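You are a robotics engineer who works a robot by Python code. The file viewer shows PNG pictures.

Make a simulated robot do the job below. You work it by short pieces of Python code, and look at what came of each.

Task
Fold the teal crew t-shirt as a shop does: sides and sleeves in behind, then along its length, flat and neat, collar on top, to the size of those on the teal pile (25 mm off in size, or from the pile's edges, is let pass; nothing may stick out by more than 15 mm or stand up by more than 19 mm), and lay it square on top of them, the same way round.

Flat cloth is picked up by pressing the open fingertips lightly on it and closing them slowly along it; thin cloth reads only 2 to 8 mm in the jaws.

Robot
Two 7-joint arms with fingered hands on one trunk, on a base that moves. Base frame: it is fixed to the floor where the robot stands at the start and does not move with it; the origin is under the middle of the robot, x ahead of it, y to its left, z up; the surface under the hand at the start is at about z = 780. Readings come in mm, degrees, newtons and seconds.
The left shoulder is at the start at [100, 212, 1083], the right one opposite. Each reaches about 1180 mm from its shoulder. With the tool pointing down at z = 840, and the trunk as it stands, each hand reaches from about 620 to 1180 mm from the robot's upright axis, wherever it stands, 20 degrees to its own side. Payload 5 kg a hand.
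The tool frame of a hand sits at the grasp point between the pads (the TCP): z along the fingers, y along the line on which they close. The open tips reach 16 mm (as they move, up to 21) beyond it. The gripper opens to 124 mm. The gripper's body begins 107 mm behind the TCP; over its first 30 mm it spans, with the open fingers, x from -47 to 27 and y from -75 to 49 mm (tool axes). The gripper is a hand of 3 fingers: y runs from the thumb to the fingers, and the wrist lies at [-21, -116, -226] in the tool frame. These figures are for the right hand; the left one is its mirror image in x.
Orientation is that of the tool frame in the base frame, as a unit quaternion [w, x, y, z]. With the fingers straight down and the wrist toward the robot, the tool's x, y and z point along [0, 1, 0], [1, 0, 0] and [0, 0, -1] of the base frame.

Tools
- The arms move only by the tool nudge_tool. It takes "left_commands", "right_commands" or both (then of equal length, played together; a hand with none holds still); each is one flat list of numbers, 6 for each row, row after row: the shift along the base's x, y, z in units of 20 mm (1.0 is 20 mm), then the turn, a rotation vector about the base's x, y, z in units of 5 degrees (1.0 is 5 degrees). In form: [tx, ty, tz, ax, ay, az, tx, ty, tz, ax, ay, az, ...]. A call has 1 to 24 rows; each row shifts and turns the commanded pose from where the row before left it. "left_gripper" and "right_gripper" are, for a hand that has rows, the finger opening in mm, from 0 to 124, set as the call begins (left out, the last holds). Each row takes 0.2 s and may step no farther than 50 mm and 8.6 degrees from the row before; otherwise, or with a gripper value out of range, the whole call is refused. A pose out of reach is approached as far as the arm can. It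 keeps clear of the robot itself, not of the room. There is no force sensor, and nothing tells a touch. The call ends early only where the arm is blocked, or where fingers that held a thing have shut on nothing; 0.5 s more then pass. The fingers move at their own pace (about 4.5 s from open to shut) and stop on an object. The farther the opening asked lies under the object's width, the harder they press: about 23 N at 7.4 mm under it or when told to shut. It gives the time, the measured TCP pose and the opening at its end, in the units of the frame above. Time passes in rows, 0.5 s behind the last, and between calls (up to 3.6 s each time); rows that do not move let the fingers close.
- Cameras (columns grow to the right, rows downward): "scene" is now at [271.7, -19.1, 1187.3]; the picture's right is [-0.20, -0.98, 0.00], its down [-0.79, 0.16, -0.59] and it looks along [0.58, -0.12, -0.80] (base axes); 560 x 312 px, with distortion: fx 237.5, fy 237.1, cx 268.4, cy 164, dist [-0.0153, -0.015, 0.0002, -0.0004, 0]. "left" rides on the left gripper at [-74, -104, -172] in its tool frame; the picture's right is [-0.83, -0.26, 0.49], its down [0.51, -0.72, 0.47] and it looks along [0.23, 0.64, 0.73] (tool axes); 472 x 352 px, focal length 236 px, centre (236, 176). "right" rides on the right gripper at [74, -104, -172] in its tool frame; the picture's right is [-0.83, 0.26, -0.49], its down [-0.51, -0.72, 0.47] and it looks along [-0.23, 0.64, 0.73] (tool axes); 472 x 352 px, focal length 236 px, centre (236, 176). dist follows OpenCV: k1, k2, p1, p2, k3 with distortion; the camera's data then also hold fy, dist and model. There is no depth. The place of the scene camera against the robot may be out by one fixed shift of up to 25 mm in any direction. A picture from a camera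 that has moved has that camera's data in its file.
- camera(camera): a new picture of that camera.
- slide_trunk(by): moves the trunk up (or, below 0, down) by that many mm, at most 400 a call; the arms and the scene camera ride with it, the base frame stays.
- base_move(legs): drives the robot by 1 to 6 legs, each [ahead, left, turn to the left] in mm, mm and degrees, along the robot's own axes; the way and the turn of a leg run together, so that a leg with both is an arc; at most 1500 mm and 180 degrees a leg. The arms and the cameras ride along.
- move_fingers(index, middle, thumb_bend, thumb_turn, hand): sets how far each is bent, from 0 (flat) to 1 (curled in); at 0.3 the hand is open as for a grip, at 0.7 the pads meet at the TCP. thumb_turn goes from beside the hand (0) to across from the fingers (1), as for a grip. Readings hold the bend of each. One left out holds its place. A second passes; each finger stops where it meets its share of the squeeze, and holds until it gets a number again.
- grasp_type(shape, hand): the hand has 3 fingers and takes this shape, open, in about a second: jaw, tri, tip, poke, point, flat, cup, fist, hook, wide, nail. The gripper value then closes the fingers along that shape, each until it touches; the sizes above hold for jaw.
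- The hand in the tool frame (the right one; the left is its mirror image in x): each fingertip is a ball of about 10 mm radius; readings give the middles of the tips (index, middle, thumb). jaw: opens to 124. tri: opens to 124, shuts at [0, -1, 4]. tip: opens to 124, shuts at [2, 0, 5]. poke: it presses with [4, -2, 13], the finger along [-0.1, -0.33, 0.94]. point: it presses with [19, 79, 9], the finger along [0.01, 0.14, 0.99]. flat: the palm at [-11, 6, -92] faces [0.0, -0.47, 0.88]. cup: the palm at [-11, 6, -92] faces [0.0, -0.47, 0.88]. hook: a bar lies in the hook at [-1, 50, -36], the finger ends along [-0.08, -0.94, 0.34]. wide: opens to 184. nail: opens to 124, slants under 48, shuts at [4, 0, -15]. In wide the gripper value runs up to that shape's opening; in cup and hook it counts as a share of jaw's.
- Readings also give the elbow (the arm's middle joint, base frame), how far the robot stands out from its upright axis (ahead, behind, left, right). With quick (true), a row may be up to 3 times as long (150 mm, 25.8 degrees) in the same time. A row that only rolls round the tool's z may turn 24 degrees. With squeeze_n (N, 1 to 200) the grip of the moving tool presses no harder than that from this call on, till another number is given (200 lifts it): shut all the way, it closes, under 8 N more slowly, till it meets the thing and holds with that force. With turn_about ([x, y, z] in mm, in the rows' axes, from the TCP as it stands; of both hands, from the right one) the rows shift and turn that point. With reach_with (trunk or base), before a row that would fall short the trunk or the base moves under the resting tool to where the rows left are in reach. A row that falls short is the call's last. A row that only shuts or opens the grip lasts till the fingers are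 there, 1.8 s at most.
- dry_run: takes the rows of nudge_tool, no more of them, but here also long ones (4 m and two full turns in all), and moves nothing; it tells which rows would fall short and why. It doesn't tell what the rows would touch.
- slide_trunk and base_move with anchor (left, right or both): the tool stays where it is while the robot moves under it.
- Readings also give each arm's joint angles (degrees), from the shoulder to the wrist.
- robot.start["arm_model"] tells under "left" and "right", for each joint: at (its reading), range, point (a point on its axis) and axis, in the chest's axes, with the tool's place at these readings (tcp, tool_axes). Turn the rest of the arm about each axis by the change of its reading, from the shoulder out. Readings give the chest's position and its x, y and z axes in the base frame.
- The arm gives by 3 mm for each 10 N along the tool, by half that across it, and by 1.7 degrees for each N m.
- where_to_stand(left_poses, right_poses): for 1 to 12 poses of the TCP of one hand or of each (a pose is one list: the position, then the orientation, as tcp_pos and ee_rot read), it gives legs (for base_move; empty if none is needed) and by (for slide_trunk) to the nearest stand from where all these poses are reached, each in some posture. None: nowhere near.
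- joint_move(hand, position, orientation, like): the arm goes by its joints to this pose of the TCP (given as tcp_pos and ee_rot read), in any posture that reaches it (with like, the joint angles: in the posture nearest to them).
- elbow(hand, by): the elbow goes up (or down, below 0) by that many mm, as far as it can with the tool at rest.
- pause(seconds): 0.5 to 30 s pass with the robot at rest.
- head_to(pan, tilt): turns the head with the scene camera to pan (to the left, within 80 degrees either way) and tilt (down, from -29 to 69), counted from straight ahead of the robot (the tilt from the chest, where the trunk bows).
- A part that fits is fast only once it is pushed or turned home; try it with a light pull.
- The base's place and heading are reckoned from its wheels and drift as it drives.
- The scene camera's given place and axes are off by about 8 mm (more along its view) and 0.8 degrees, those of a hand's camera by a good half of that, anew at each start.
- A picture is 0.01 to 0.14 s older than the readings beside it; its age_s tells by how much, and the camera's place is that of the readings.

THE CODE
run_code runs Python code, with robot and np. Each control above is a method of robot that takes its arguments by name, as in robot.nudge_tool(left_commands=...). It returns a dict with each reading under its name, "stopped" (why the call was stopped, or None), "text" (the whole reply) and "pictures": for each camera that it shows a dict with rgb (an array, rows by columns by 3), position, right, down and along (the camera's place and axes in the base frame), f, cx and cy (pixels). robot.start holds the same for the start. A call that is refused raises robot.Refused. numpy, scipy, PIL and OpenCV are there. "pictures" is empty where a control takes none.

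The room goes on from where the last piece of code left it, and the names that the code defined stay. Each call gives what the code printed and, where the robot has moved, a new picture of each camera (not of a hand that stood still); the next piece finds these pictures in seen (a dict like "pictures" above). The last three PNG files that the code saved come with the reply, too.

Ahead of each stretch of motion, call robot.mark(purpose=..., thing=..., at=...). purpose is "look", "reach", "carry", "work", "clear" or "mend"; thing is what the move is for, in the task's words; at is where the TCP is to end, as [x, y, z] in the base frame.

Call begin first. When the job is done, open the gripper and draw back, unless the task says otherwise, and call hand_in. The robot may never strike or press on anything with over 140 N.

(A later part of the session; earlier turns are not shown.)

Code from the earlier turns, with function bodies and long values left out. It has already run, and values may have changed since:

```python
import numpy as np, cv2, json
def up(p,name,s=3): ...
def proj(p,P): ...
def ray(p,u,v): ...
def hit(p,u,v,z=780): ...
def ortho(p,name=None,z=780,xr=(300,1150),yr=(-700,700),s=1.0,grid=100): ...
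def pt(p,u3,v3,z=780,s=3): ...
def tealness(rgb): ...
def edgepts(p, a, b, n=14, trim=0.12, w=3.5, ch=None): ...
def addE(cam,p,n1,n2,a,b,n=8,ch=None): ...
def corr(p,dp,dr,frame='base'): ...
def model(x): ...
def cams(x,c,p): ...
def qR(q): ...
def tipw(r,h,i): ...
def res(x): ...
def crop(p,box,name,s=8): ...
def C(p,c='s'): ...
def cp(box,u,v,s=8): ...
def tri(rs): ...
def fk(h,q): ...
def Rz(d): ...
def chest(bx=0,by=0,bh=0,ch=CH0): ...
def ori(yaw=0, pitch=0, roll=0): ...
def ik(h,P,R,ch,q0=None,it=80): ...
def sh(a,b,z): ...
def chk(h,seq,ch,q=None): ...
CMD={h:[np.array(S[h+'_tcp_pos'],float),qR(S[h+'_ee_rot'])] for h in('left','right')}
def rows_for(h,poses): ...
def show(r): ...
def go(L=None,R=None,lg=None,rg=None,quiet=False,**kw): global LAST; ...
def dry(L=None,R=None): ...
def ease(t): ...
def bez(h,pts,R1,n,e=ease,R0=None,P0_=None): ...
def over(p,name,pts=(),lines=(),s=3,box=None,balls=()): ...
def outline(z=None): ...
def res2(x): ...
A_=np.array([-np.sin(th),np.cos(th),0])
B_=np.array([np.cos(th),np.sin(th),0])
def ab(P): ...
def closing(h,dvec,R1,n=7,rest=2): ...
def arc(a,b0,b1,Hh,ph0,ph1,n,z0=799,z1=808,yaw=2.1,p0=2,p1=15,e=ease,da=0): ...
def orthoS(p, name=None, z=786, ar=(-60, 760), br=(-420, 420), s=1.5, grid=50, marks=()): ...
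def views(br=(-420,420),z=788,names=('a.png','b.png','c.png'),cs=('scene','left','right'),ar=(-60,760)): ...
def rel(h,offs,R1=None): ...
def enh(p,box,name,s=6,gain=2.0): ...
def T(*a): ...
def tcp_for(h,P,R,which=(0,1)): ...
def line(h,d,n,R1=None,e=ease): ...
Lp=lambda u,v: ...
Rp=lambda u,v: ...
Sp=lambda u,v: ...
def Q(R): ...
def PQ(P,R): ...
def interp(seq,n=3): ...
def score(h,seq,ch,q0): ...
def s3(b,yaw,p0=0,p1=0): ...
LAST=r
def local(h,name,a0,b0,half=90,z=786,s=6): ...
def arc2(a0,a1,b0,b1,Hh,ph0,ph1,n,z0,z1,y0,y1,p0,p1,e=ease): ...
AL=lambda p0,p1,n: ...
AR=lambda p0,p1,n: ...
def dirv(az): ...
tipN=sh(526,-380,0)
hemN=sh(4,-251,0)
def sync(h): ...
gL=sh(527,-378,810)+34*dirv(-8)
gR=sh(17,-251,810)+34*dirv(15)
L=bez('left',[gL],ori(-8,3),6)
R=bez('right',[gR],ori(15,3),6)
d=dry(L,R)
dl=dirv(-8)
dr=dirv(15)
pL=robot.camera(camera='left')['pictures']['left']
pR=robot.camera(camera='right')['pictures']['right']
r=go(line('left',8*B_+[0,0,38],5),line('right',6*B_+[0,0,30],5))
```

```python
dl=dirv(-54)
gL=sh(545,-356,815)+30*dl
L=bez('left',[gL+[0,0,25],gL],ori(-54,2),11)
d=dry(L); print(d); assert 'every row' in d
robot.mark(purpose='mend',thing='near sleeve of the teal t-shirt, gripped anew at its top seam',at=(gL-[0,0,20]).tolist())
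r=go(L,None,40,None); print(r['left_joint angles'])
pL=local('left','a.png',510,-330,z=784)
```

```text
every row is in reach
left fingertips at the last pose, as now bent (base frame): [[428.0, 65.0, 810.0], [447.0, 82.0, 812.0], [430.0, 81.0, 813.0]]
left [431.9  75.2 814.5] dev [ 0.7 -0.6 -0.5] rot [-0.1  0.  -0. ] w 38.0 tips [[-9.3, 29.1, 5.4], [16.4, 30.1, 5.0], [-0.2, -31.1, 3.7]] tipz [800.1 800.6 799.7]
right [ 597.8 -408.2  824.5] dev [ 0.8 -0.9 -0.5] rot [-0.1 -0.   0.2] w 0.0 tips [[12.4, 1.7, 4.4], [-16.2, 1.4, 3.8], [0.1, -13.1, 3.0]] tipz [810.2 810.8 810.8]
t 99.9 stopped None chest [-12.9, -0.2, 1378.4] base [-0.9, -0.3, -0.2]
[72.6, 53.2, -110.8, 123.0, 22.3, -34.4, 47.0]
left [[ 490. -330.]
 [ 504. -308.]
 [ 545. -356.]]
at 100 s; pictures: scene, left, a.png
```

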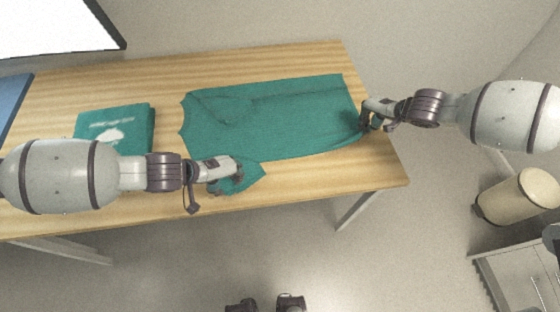

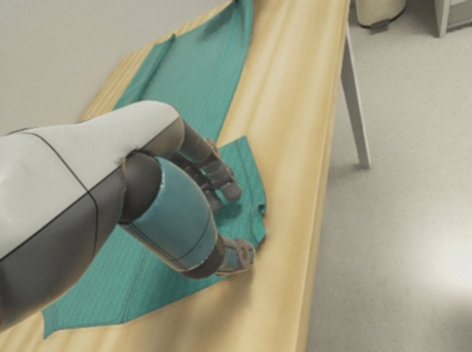

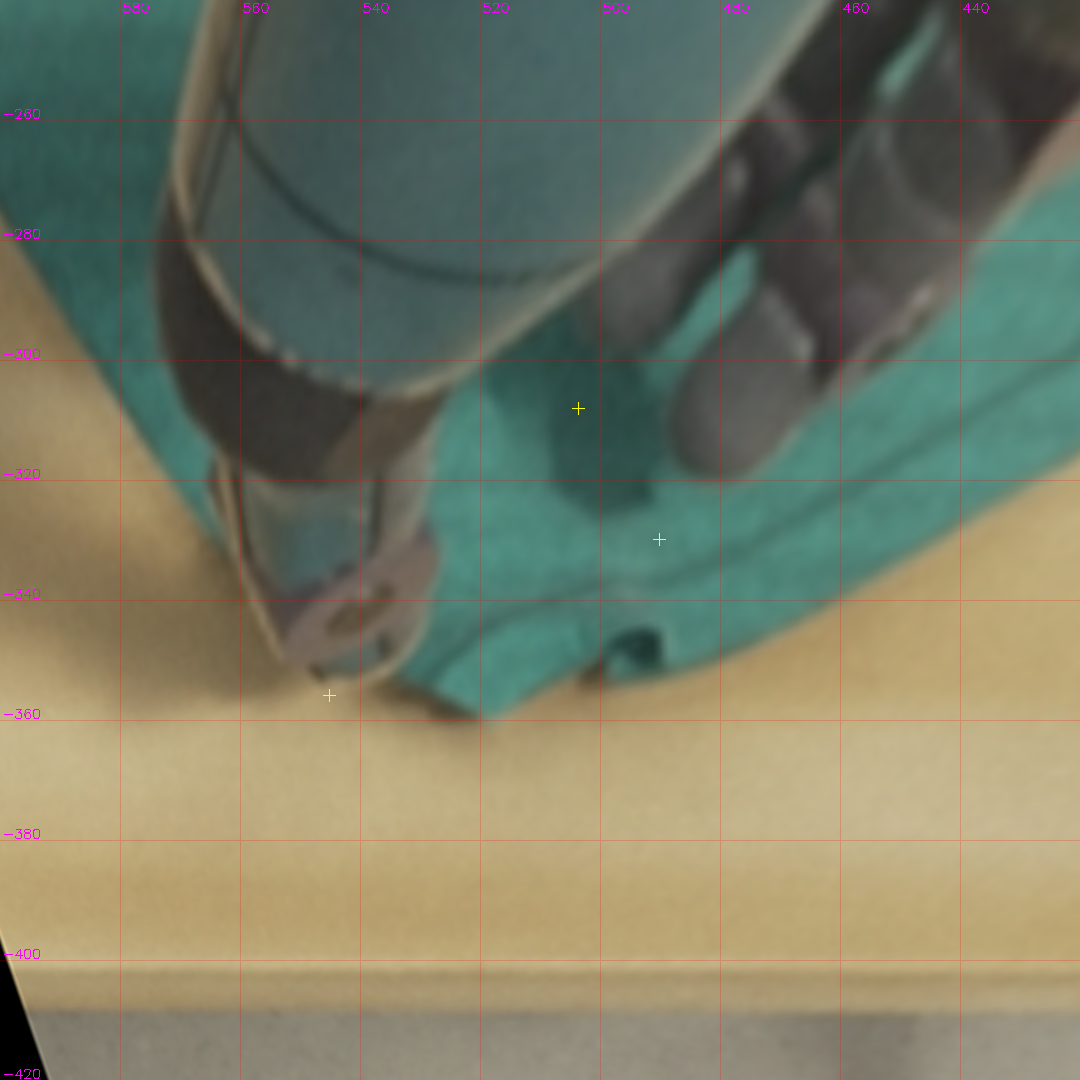

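```python
gL=sh(551,-339,794.5)+31*dl
r=go(bez('left',[gL+[0,0,16],gL],ori(-54,1.2),6),None)
r=go(closing('left',8*dl,ori(-54,1.2),7,3),None,0,None)
pL=robot.camera(camera='left')['pictures']['left']; enh(pL,(150,140,330,320),'a.png',6,1.3)
print(ab(CMD['left'][0]))
robot.mark(purpose='work',thing='fold the near side and sleeve of the teal t-shirt in',at=sh(523,50,818).tolist())
r=go(line('left',10*B_+[0,0,42],5),None)
pL=robot.camera(camera='left')['pictures']['left']; enh(pL,(100,110,340,350),'b.png',4,1.3)
```

```text
left [449.3  80.4 797.5] dev [ 0.8 -1.2  3. ] rot [-0.   0.1 -0. ] w 39.1 tips [[-9.3, 29.1, 5.4], [16.1, 29.4, 5.6], [-0.2, -31.1, 3.7]] tipz [782.7 782.5 783.2]
right [ 597. -408.  824.] dev [-0.  -0.7 -1. ] rot [-0.1 -0.   0.2] w 0.0 tips [[12.4, 1.7, 4.4], [-16.2, 1.4, 3.8], [0.1, -13.1, 3.0]] tipz [809.7 810.3 810.3]
t 101.5 stopped None chest [-13.4, 0.1, 1378.7] base [-0.9, -0.3, -0.2]
left [455.3  73.7 797.9] dev [ 2.1 -1.4  3.4] rot [-0.2 -0.  -0. ] w 0.0 tips [[-10.9, 3.5, 5.1], [15.6, 5.2, 5.2], [-0.3, -14.3, 5.4]] tipz [782.9 782.8 782.1]
right [ 597.2 -408.2  824.6] dev [ 0.2 -0.9 -0.4] rot [-0.1 -0.   0.2] w 0.0 tips [[12.4, 1.7, 4.4], [-16.2, 1.4, 3.8], [0.1, -13.1, 3.0]] tipz [810.3 810.9 810.9]
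t 104.0 stopped None chest [-13.2, 0.0, 1378.6] base [-0.9, -0.3, -0.2]
[ 518.6 -317.3]
left [464.   74.9 837.2] dev [ 0.8 -0.6  0.7] rot [-0.3  0.1  0.1] w 0.0 tips [[-10.5, 2.5, 4.4], [15.4, 3.5, 3.8], [0.1, -14.5, 3.4]] tipz [822.9 823.4 823.5]
right [ 597.5 -408.1  824.7] dev [ 0.5 -0.8 -0.3] rot [-0.1 -0.   0.2] w 0.0 tips [[12.4, 1.7, 4.4], [-16.2, 1.4, 3.8], [0.1, -13.1, 3.0]] tipz [810.4 811.  811. ]
t 105.4 stopped None chest [-12.9, 0.1, 1378.6] base [-0.9, -0.3, -0.2]
at 106 s; pictures: scene, left, a.png, b.png
```

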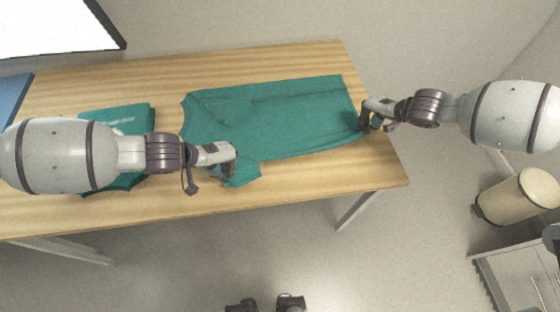

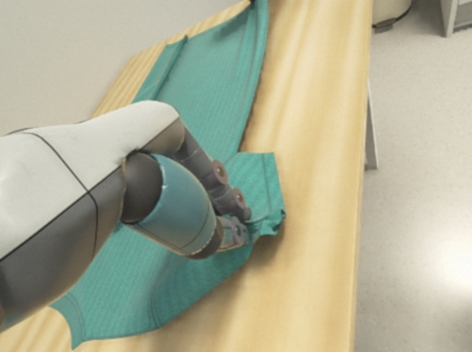

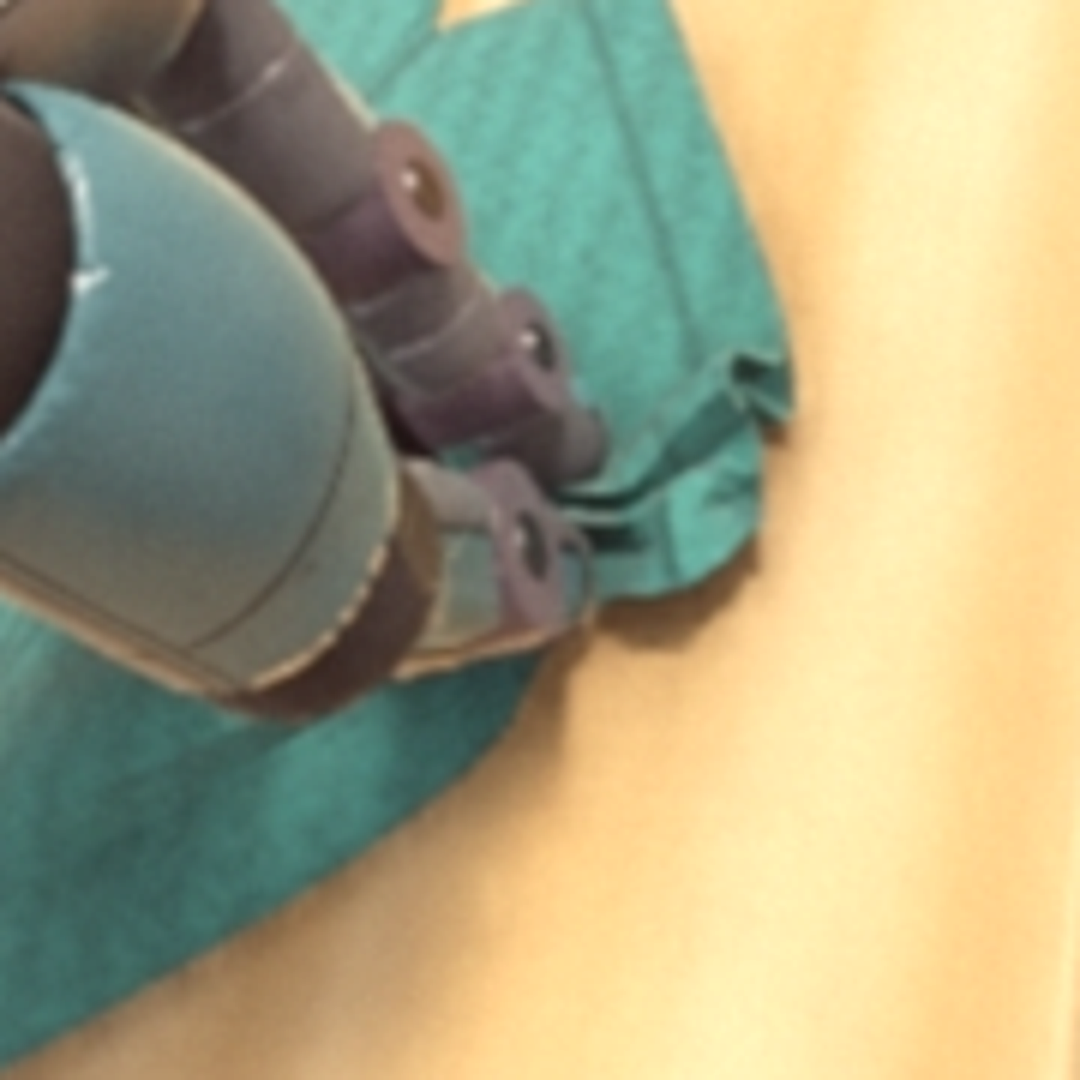

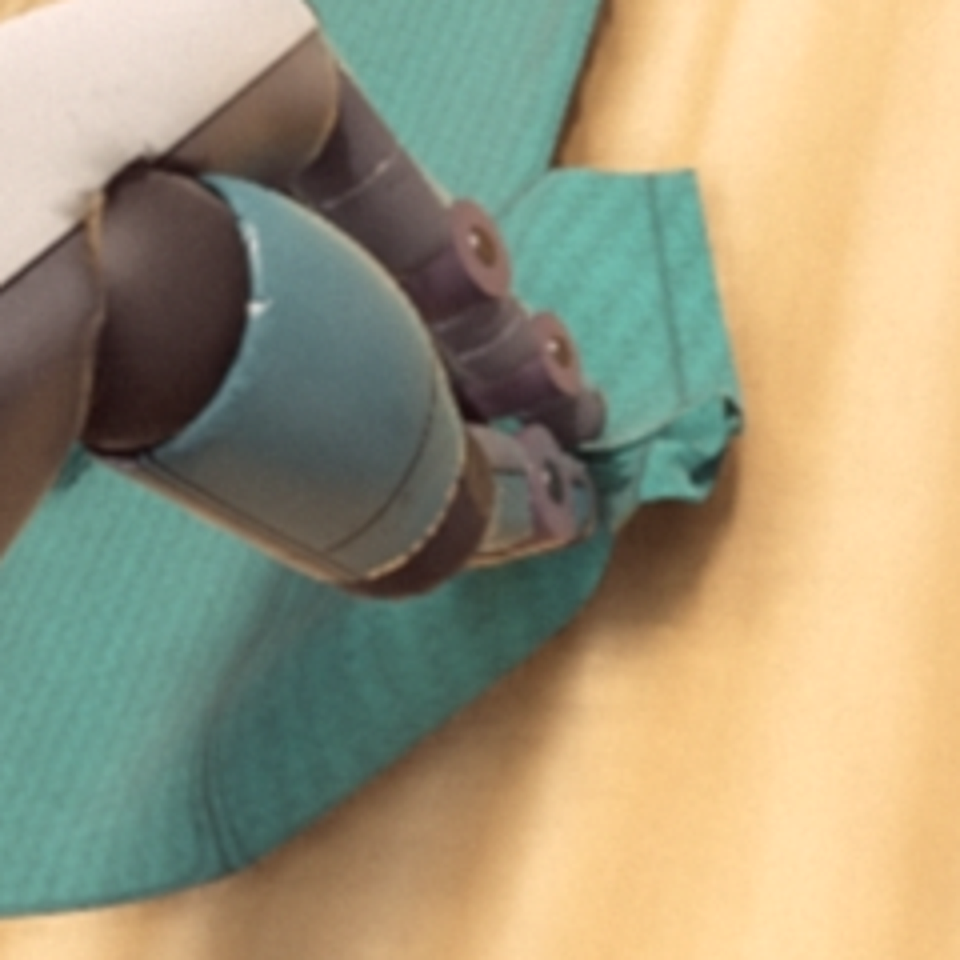

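```python
AL=lambda p0,p1,n:arc2(519,524,-313,28,138,p0,p1,n,799,815,-54,-35,1,-12)
AR=lambda p0,p1,n:arc2(31,26,-198,-90,50,p0,p1,n,799,812,15,5,3,-15)
L=AL(16,162,22); R=AR(30,158,22)
d=dry(L,R); print(d); assert 'every row' in d
r=go(L,R)
V=views(br=(-260,200))
```

```text
every row is in reach
left fingertips at the last pose, as now bent (base frame): [[786.0, 82.0, 851.0], [802.0, 102.0, 852.0], [779.0, 101.0, 855.0]]
right fingertips at the last pose, as now bent (base frame): [[693.0, -397.0, 824.0], [697.0, -425.0, 825.0], [681.0, -410.0, 828.0]]
left [791.3  92.  856.6] dev [ 1.6 -0.4  0.6] rot [-0.5 -0.2 -0.3] w 0.0 tips [[-10.5, 2.5, 4.4], [15.2, 3.5, 3.8], [1.6, -13.3, 3.6]] tipz [841.9 842.2 845.4]
right [ 694.7 -408.3  829.1] dev [ 0.1  0.  -0. ] rot [0.2 0.1 0.2] w 0.0 tips [[11.1, 1.9, 5.6], [-16.2, 1.4, 3.8], [0.1, -13.1, 3.0]] tipz [813.3 815.  819.1]
t 110.3 stopped None chest [-12.7, -0.1, 1378.4] base [-0.9, -0.3, -0.2]
at 111 s; pictures: scene, right, left, a.png, b.png, c.png
```

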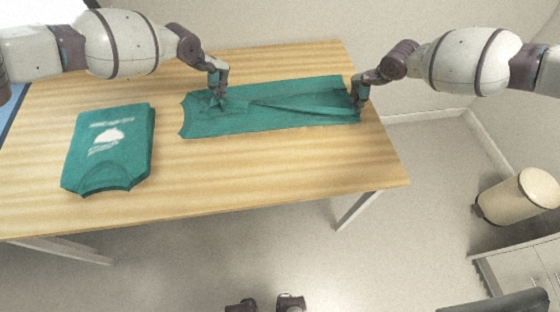

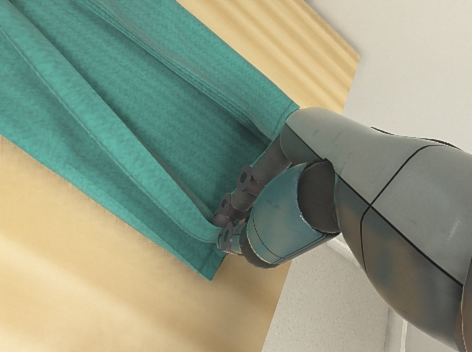

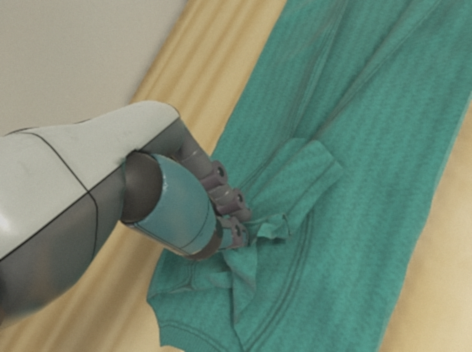

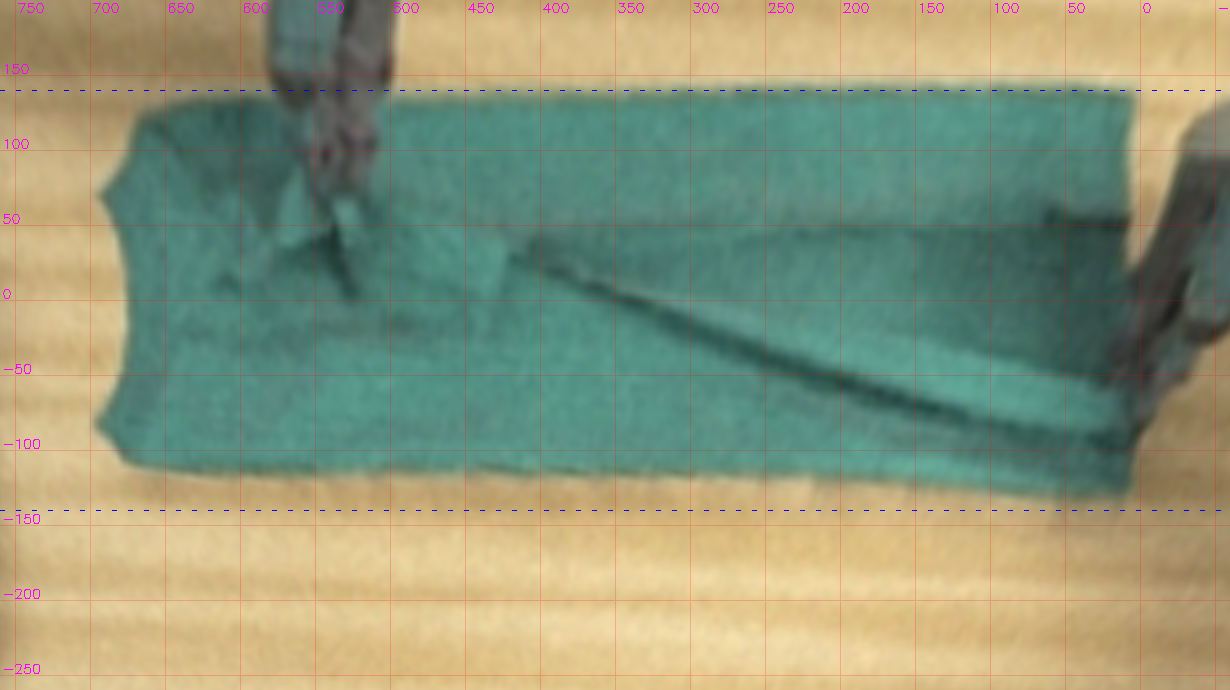

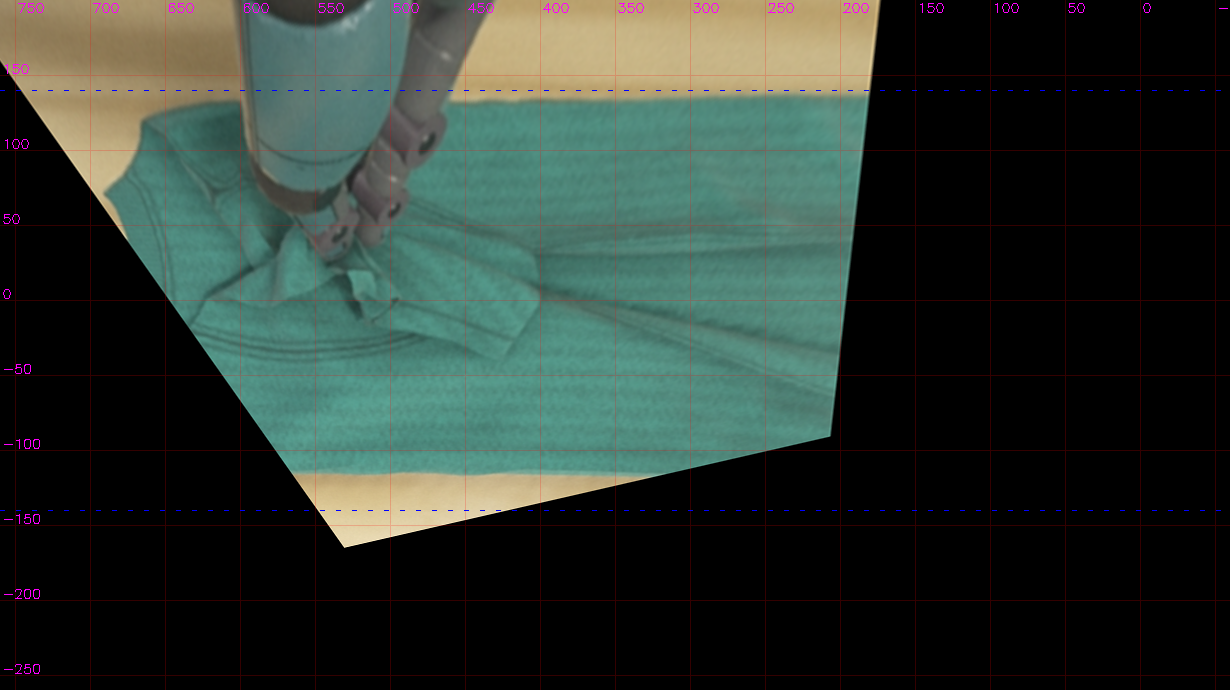

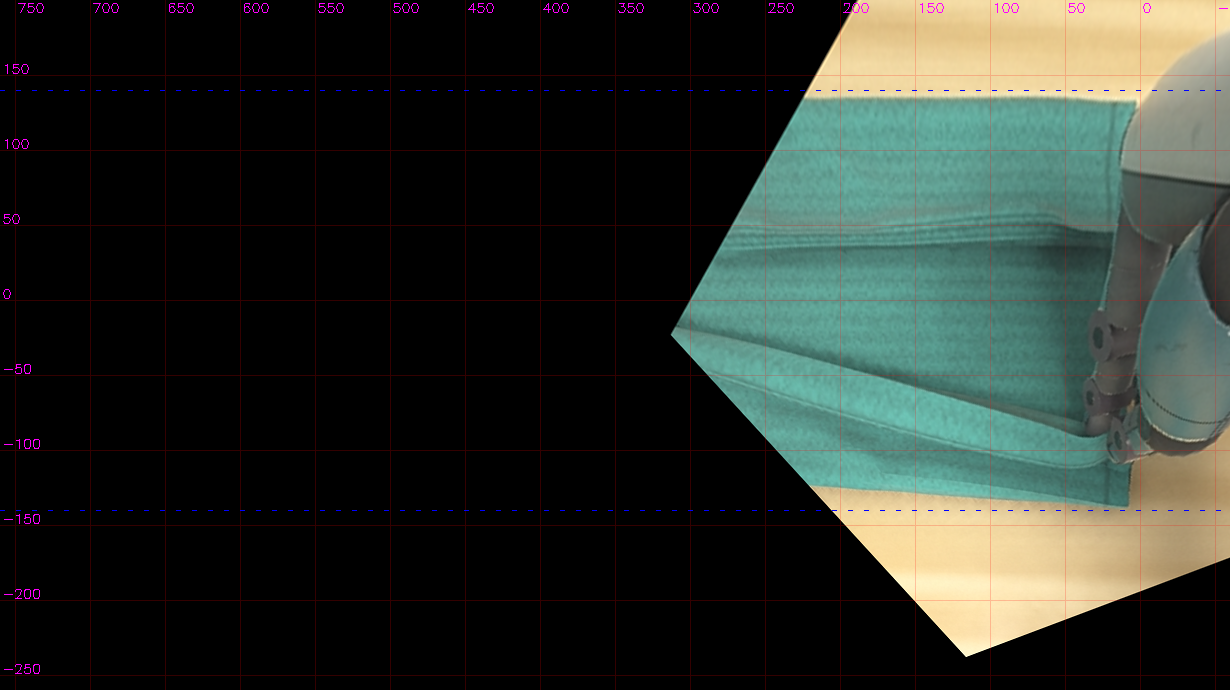

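```python
from scipy.interpolate import PchipInterpolator
def way(h,keys,n,e=ease):
    # keys: (u,a,b,z,yaw,pitch); starts from the commanded pose given as first key
    k=np.array(keys,float); f=PchipInterpolator(k[:,0],k[:,1:]); out=[]
    for i in range(1,n+1):
        v=f(e(i/n)); out.append((sh(v[0],v[1],v[2]),ori(v[3],v[4])))
    return out
def key(h):
    P,R=CMD[h]; x=R[:,0]; yaw=np.degrees(np.arctan2(-x[0],x[1])); pit=np.degrees(np.arcsin(np.clip(R[2,1],-1,1)))
    return [0,*ab(P),P[2],yaw,pit]
print(np.round(key('left')),np.round(key('right')))
L=way('left',[key('left'),(.35,520,-70,905,-42,-6),(.7,518,-150,940,-47,-3),(1,518,-215,912,-50,0)],14)
R=way('right',[key('right'),(.35,30,-115,836,8,-8),(.7,31,-145,838,10,-4),(1,31,-170,826,12,0)],14)
d=dry(L,R); print(d); assert 'every row' in d
robot.mark(purpose='mend',thing='near fold line of the teal t-shirt',at=sh(519,0,816).tolist())
r=go(L,R)
V=views(br=(-260,200))
```

```text
[  0. 523.  20. 856. -37. -11.] [  0.  27. -94. 829.   6. -13.]
every row is in reach
left fingertips at the last pose, as now bent (base frame): [[550.0, 68.0, 907.0], [570.0, 85.0, 908.0], [549.0, 88.0, 908.0]]
right fingertips at the last pose, as now bent (base frame): [[618.0, -395.0, 821.0], [623.0, -423.0, 822.0], [606.0, -410.0, 822.0]]
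left [556.3  77.7 912.7] dev [ 0.9 -0.6  0.7] rot [ 0.1  0.1 -0.2] w 0.0 tips [[-10.5, 2.5, 4.4], [15.2, 3.5, 3.8], [1.6, -13.3, 3.6]] tipz [898.3 898.9 899.1]
right [ 618.9 -406.4  825.4] dev [ 0.5  0.3 -0.6] rot [ 0.1  0.3 -0.1] w 0.0 tips [[11.4, 1.3, 5.6], [-16.2, 1.4, 3.8], [0.1, -13.1, 3.0]] tipz [809.8 811.6 812.5]
t 113.8 stopped None chest [-12.5, -0.1, 1378.0] base [-0.9, -0.3, -0.2]
at 114 s; pictures: scene, right, left, a.png, b.png, c.png
```

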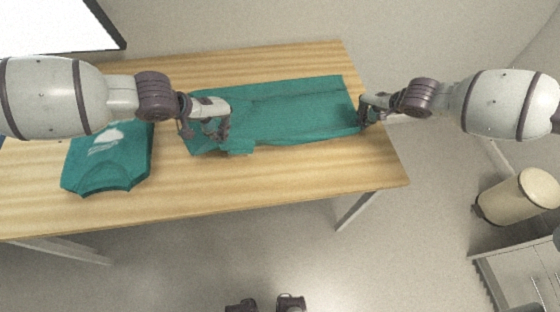

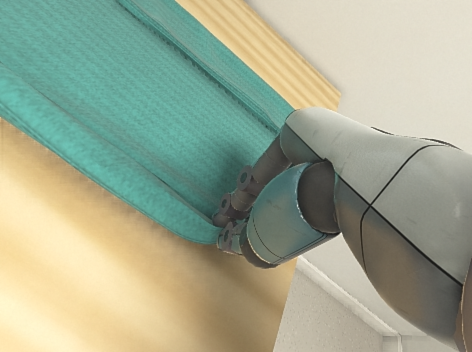

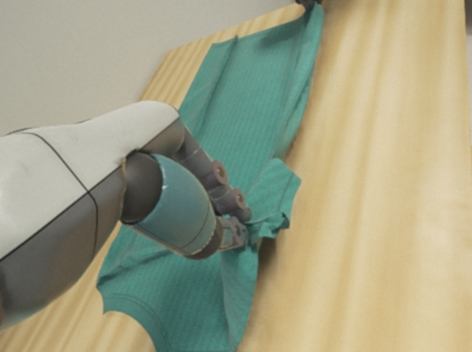

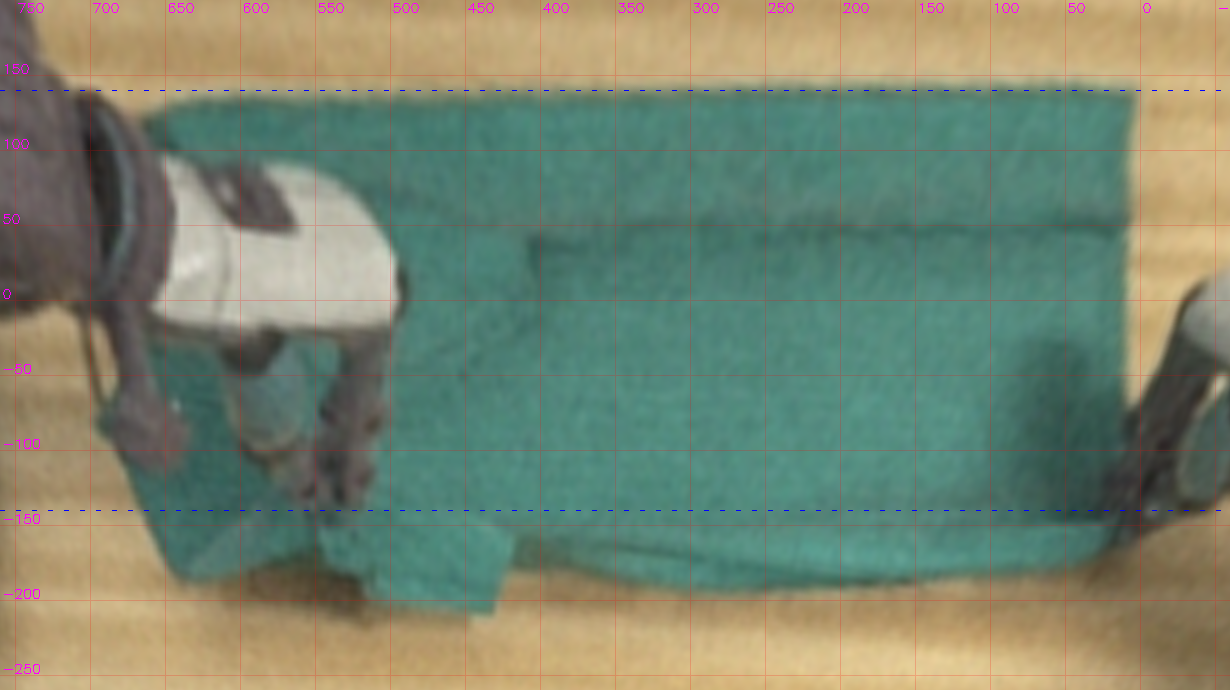

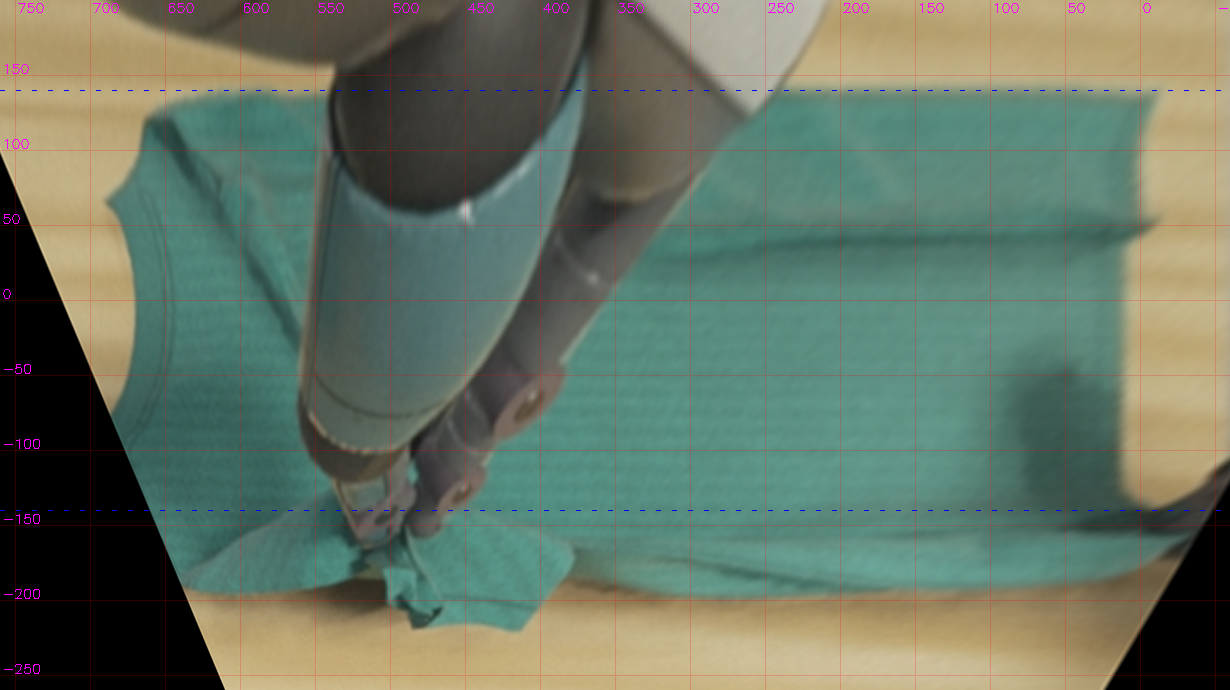

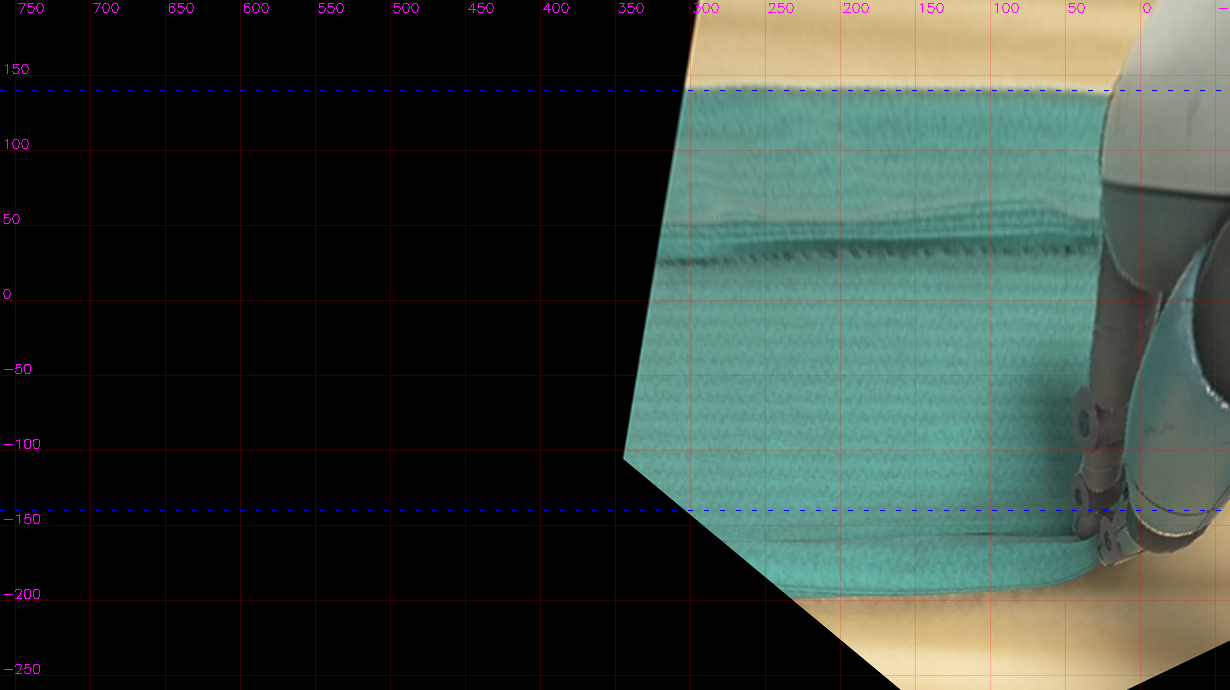

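```python
L=way('left',[key('left'),(.3,518,-150,905,-46,-2),(.65,518,-80,866,-42,-6),(1,518,-18,822,-38,-10)],15)
R=way('right',[key('right'),(.3,31,-150,828,10,-3),(.65,31,-126,821,8,-8),(1,30,-104,811,6,-12)],15)
r=go(L,R)
V=views(br=(-260,200))
```

```text
left [753.2  85.1 822.4] dev [ 0.9 -0.5  0.4] rot [-0.2  0.  -0.3] w 0.0 tips [[-10.5, 2.5, 4.4], [15.2, 3.5, 3.8], [1.6, -13.3, 3.6]] tipz [807.7 808.  811.1]
right [ 684.8 -406.1  811.2] dev [ 0.4 -0.8  0.2] rot [0.  0.3 0. ] w 0.0 tips [[12.1, 1.5, 4.5], [-16.2, 1.4, 3.8], [0.1, -13.1, 3.0]] tipz [796.5 797.2 801.1]
t 117.5 stopped None chest [-12.2, -0.1, 1377.9] base [-0.9, -0.3, -0.2]
at 118 s; pictures: scene, right, left, a.png, b.png, c.png
```

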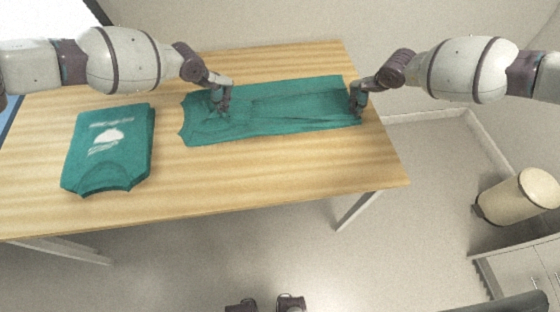

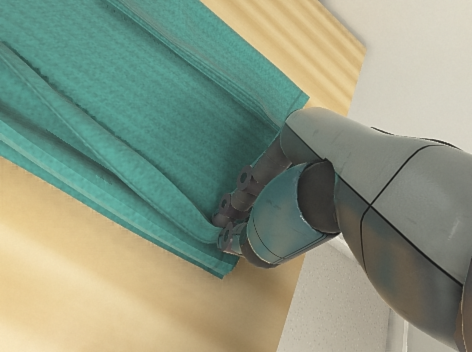

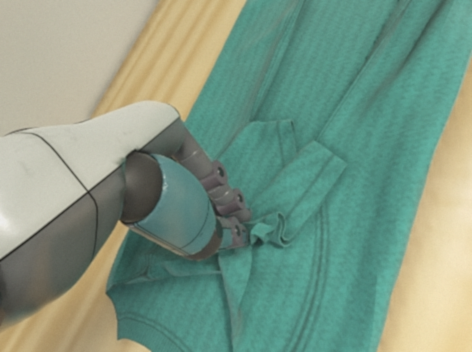

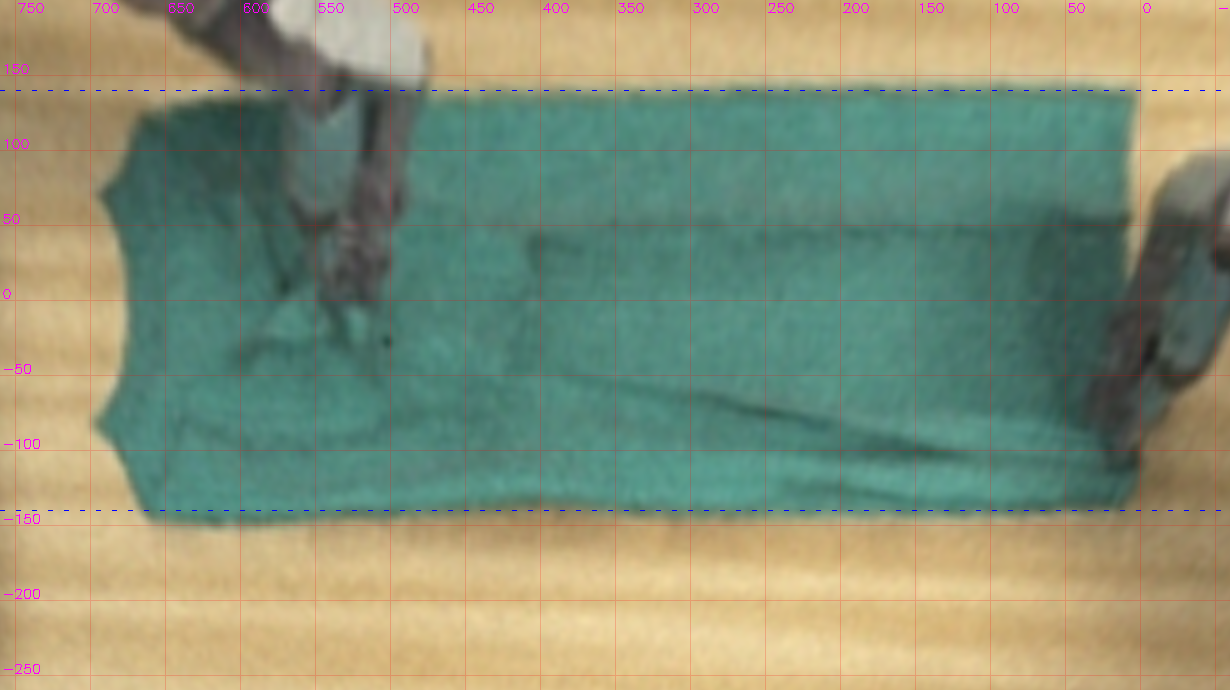

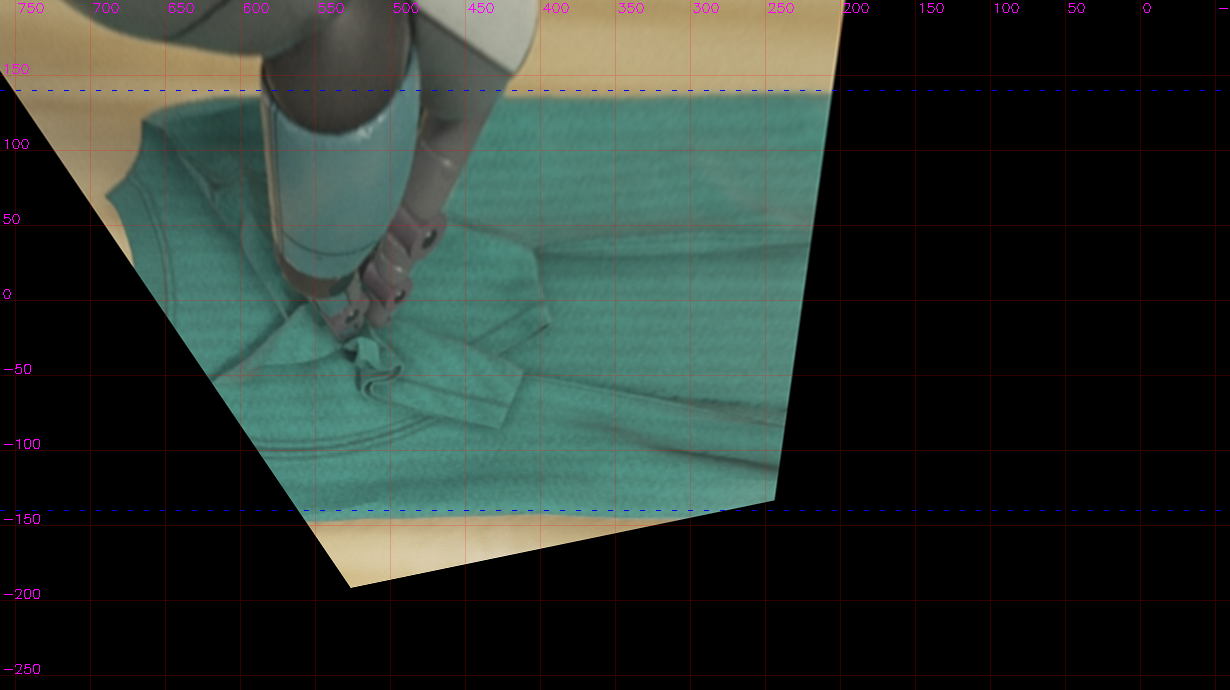

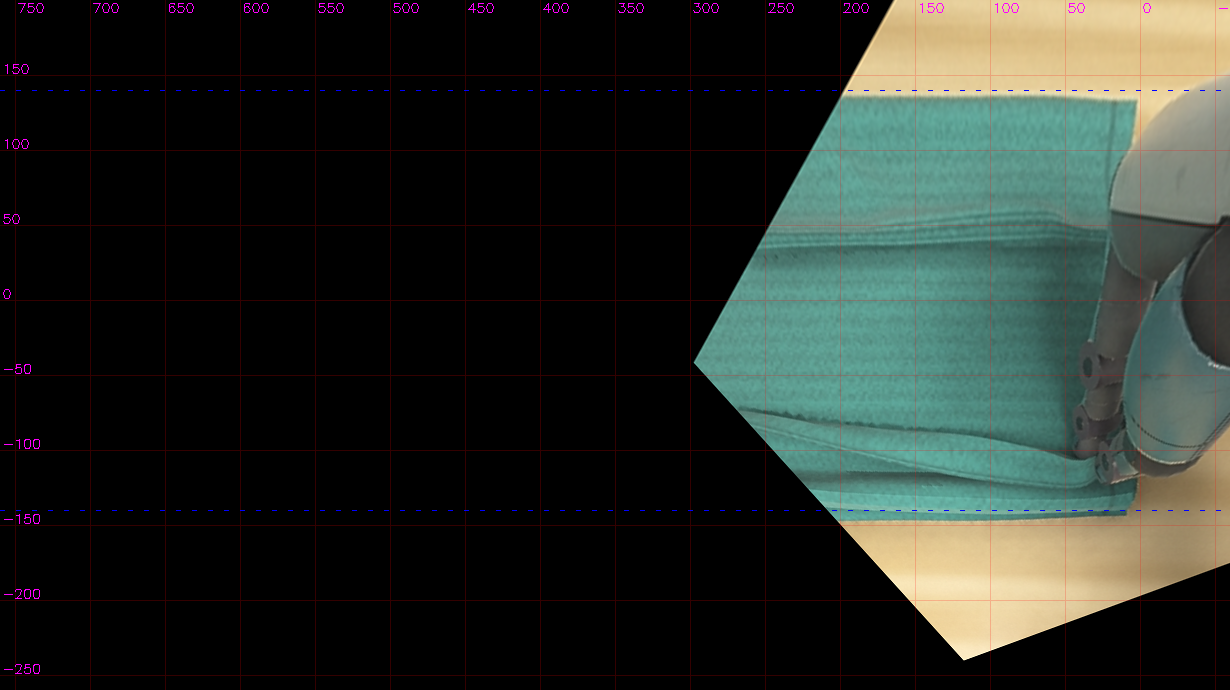

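```python
enh(V['right'],(0,20,300,300),'a.png',4,1.6); enh(V['left'],(190,0,472,352),'b.png',3,1.6)
```

```text
at 118 s; pictures: a.png, b.png
```

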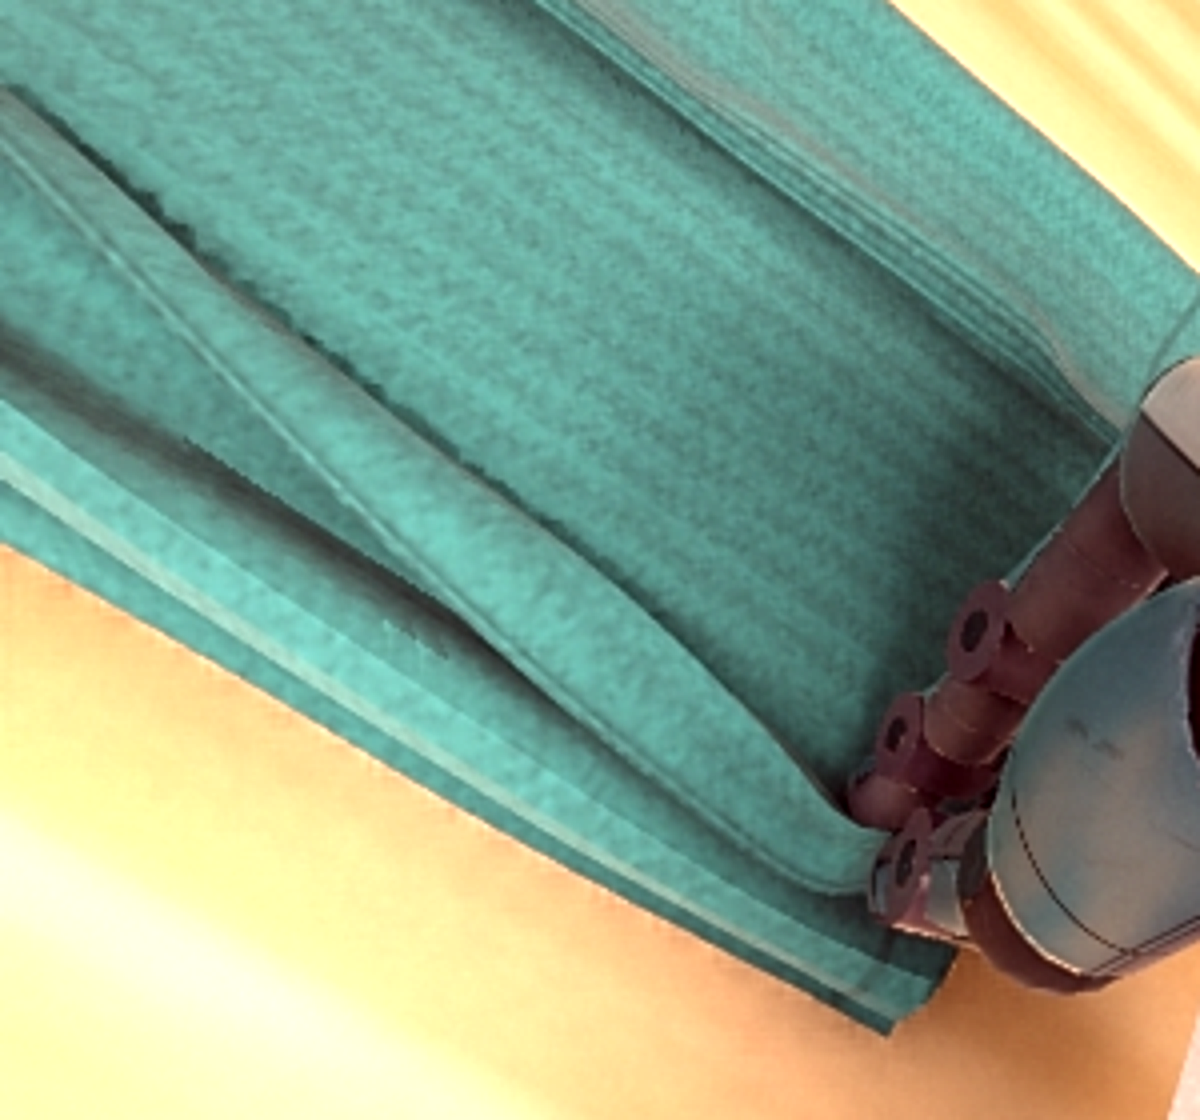

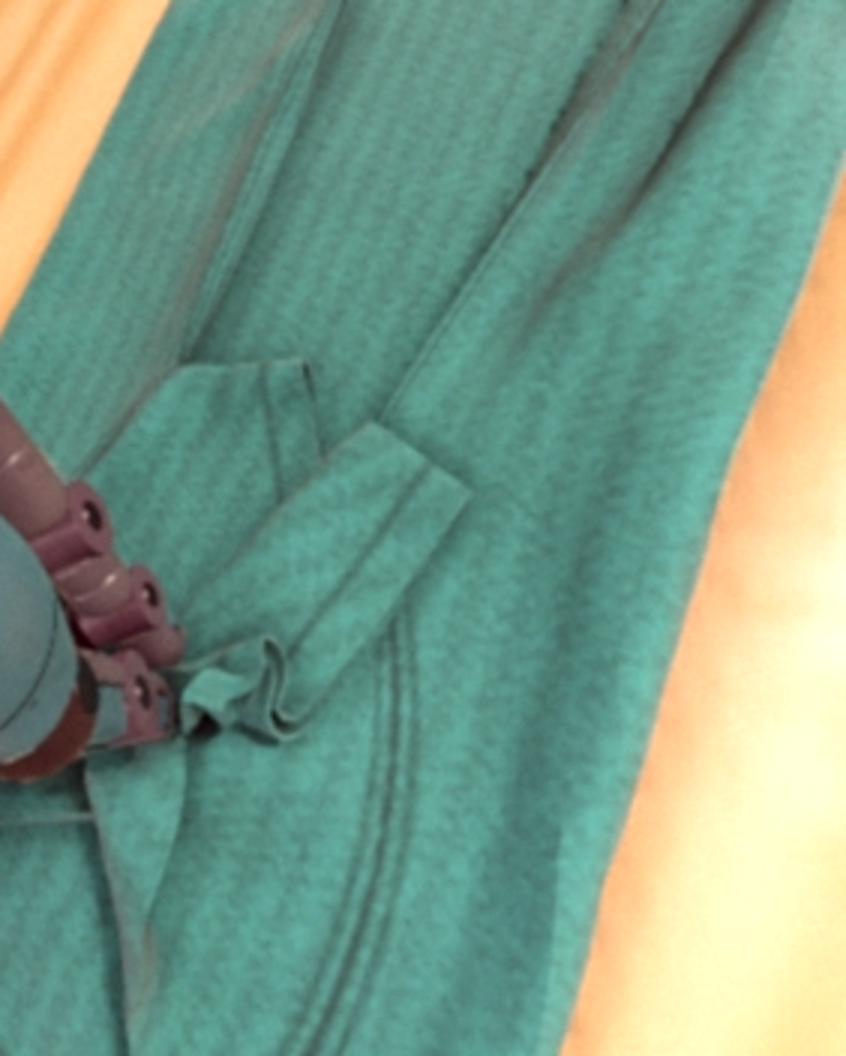

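```python
robot.mark(purpose='work',thing='fold the near side and sleeve of the teal t-shirt in',at=sh(519,5,815).tolist())
r=go(way('left',[key('left'),(1,519,5,816,-36,-12)],6),way('right',[key('right'),(1,29,-82,808,5,-14)],6))
V=views(br=(-200,200)); enh(V['right'],(0,20,300,300),'c.png',4,1.6)
```

```text
left [775.6  86.9 817. ] dev [ 0.4 -0.5  1. ] rot [-0.5 -0.1 -0.4] w 0.0 tips [[-10.5, 2.5, 4.4], [14.9, 3.2, 3.8], [1.6, -13.3, 3.6]] tipz [802.2 802.6 806.1]
right [ 706.6 -406.   808. ] dev [ 0.2 -0.5  0. ] rot [ 0.1 -0.  -0.1] w 0.0 tips [[12.1, 1.5, 4.5], [-16.2, 1.4, 3.8], [0.3, -11.1, 4.3]] tipz [793.3 793.9 796.5]
t 119.4 stopped None chest [-13.0, -0.1, 1378.2] base [-0.9, -0.3, -0.2]
at 120 s; pictures: scene, right, left, a.png, b.png, c.png
```

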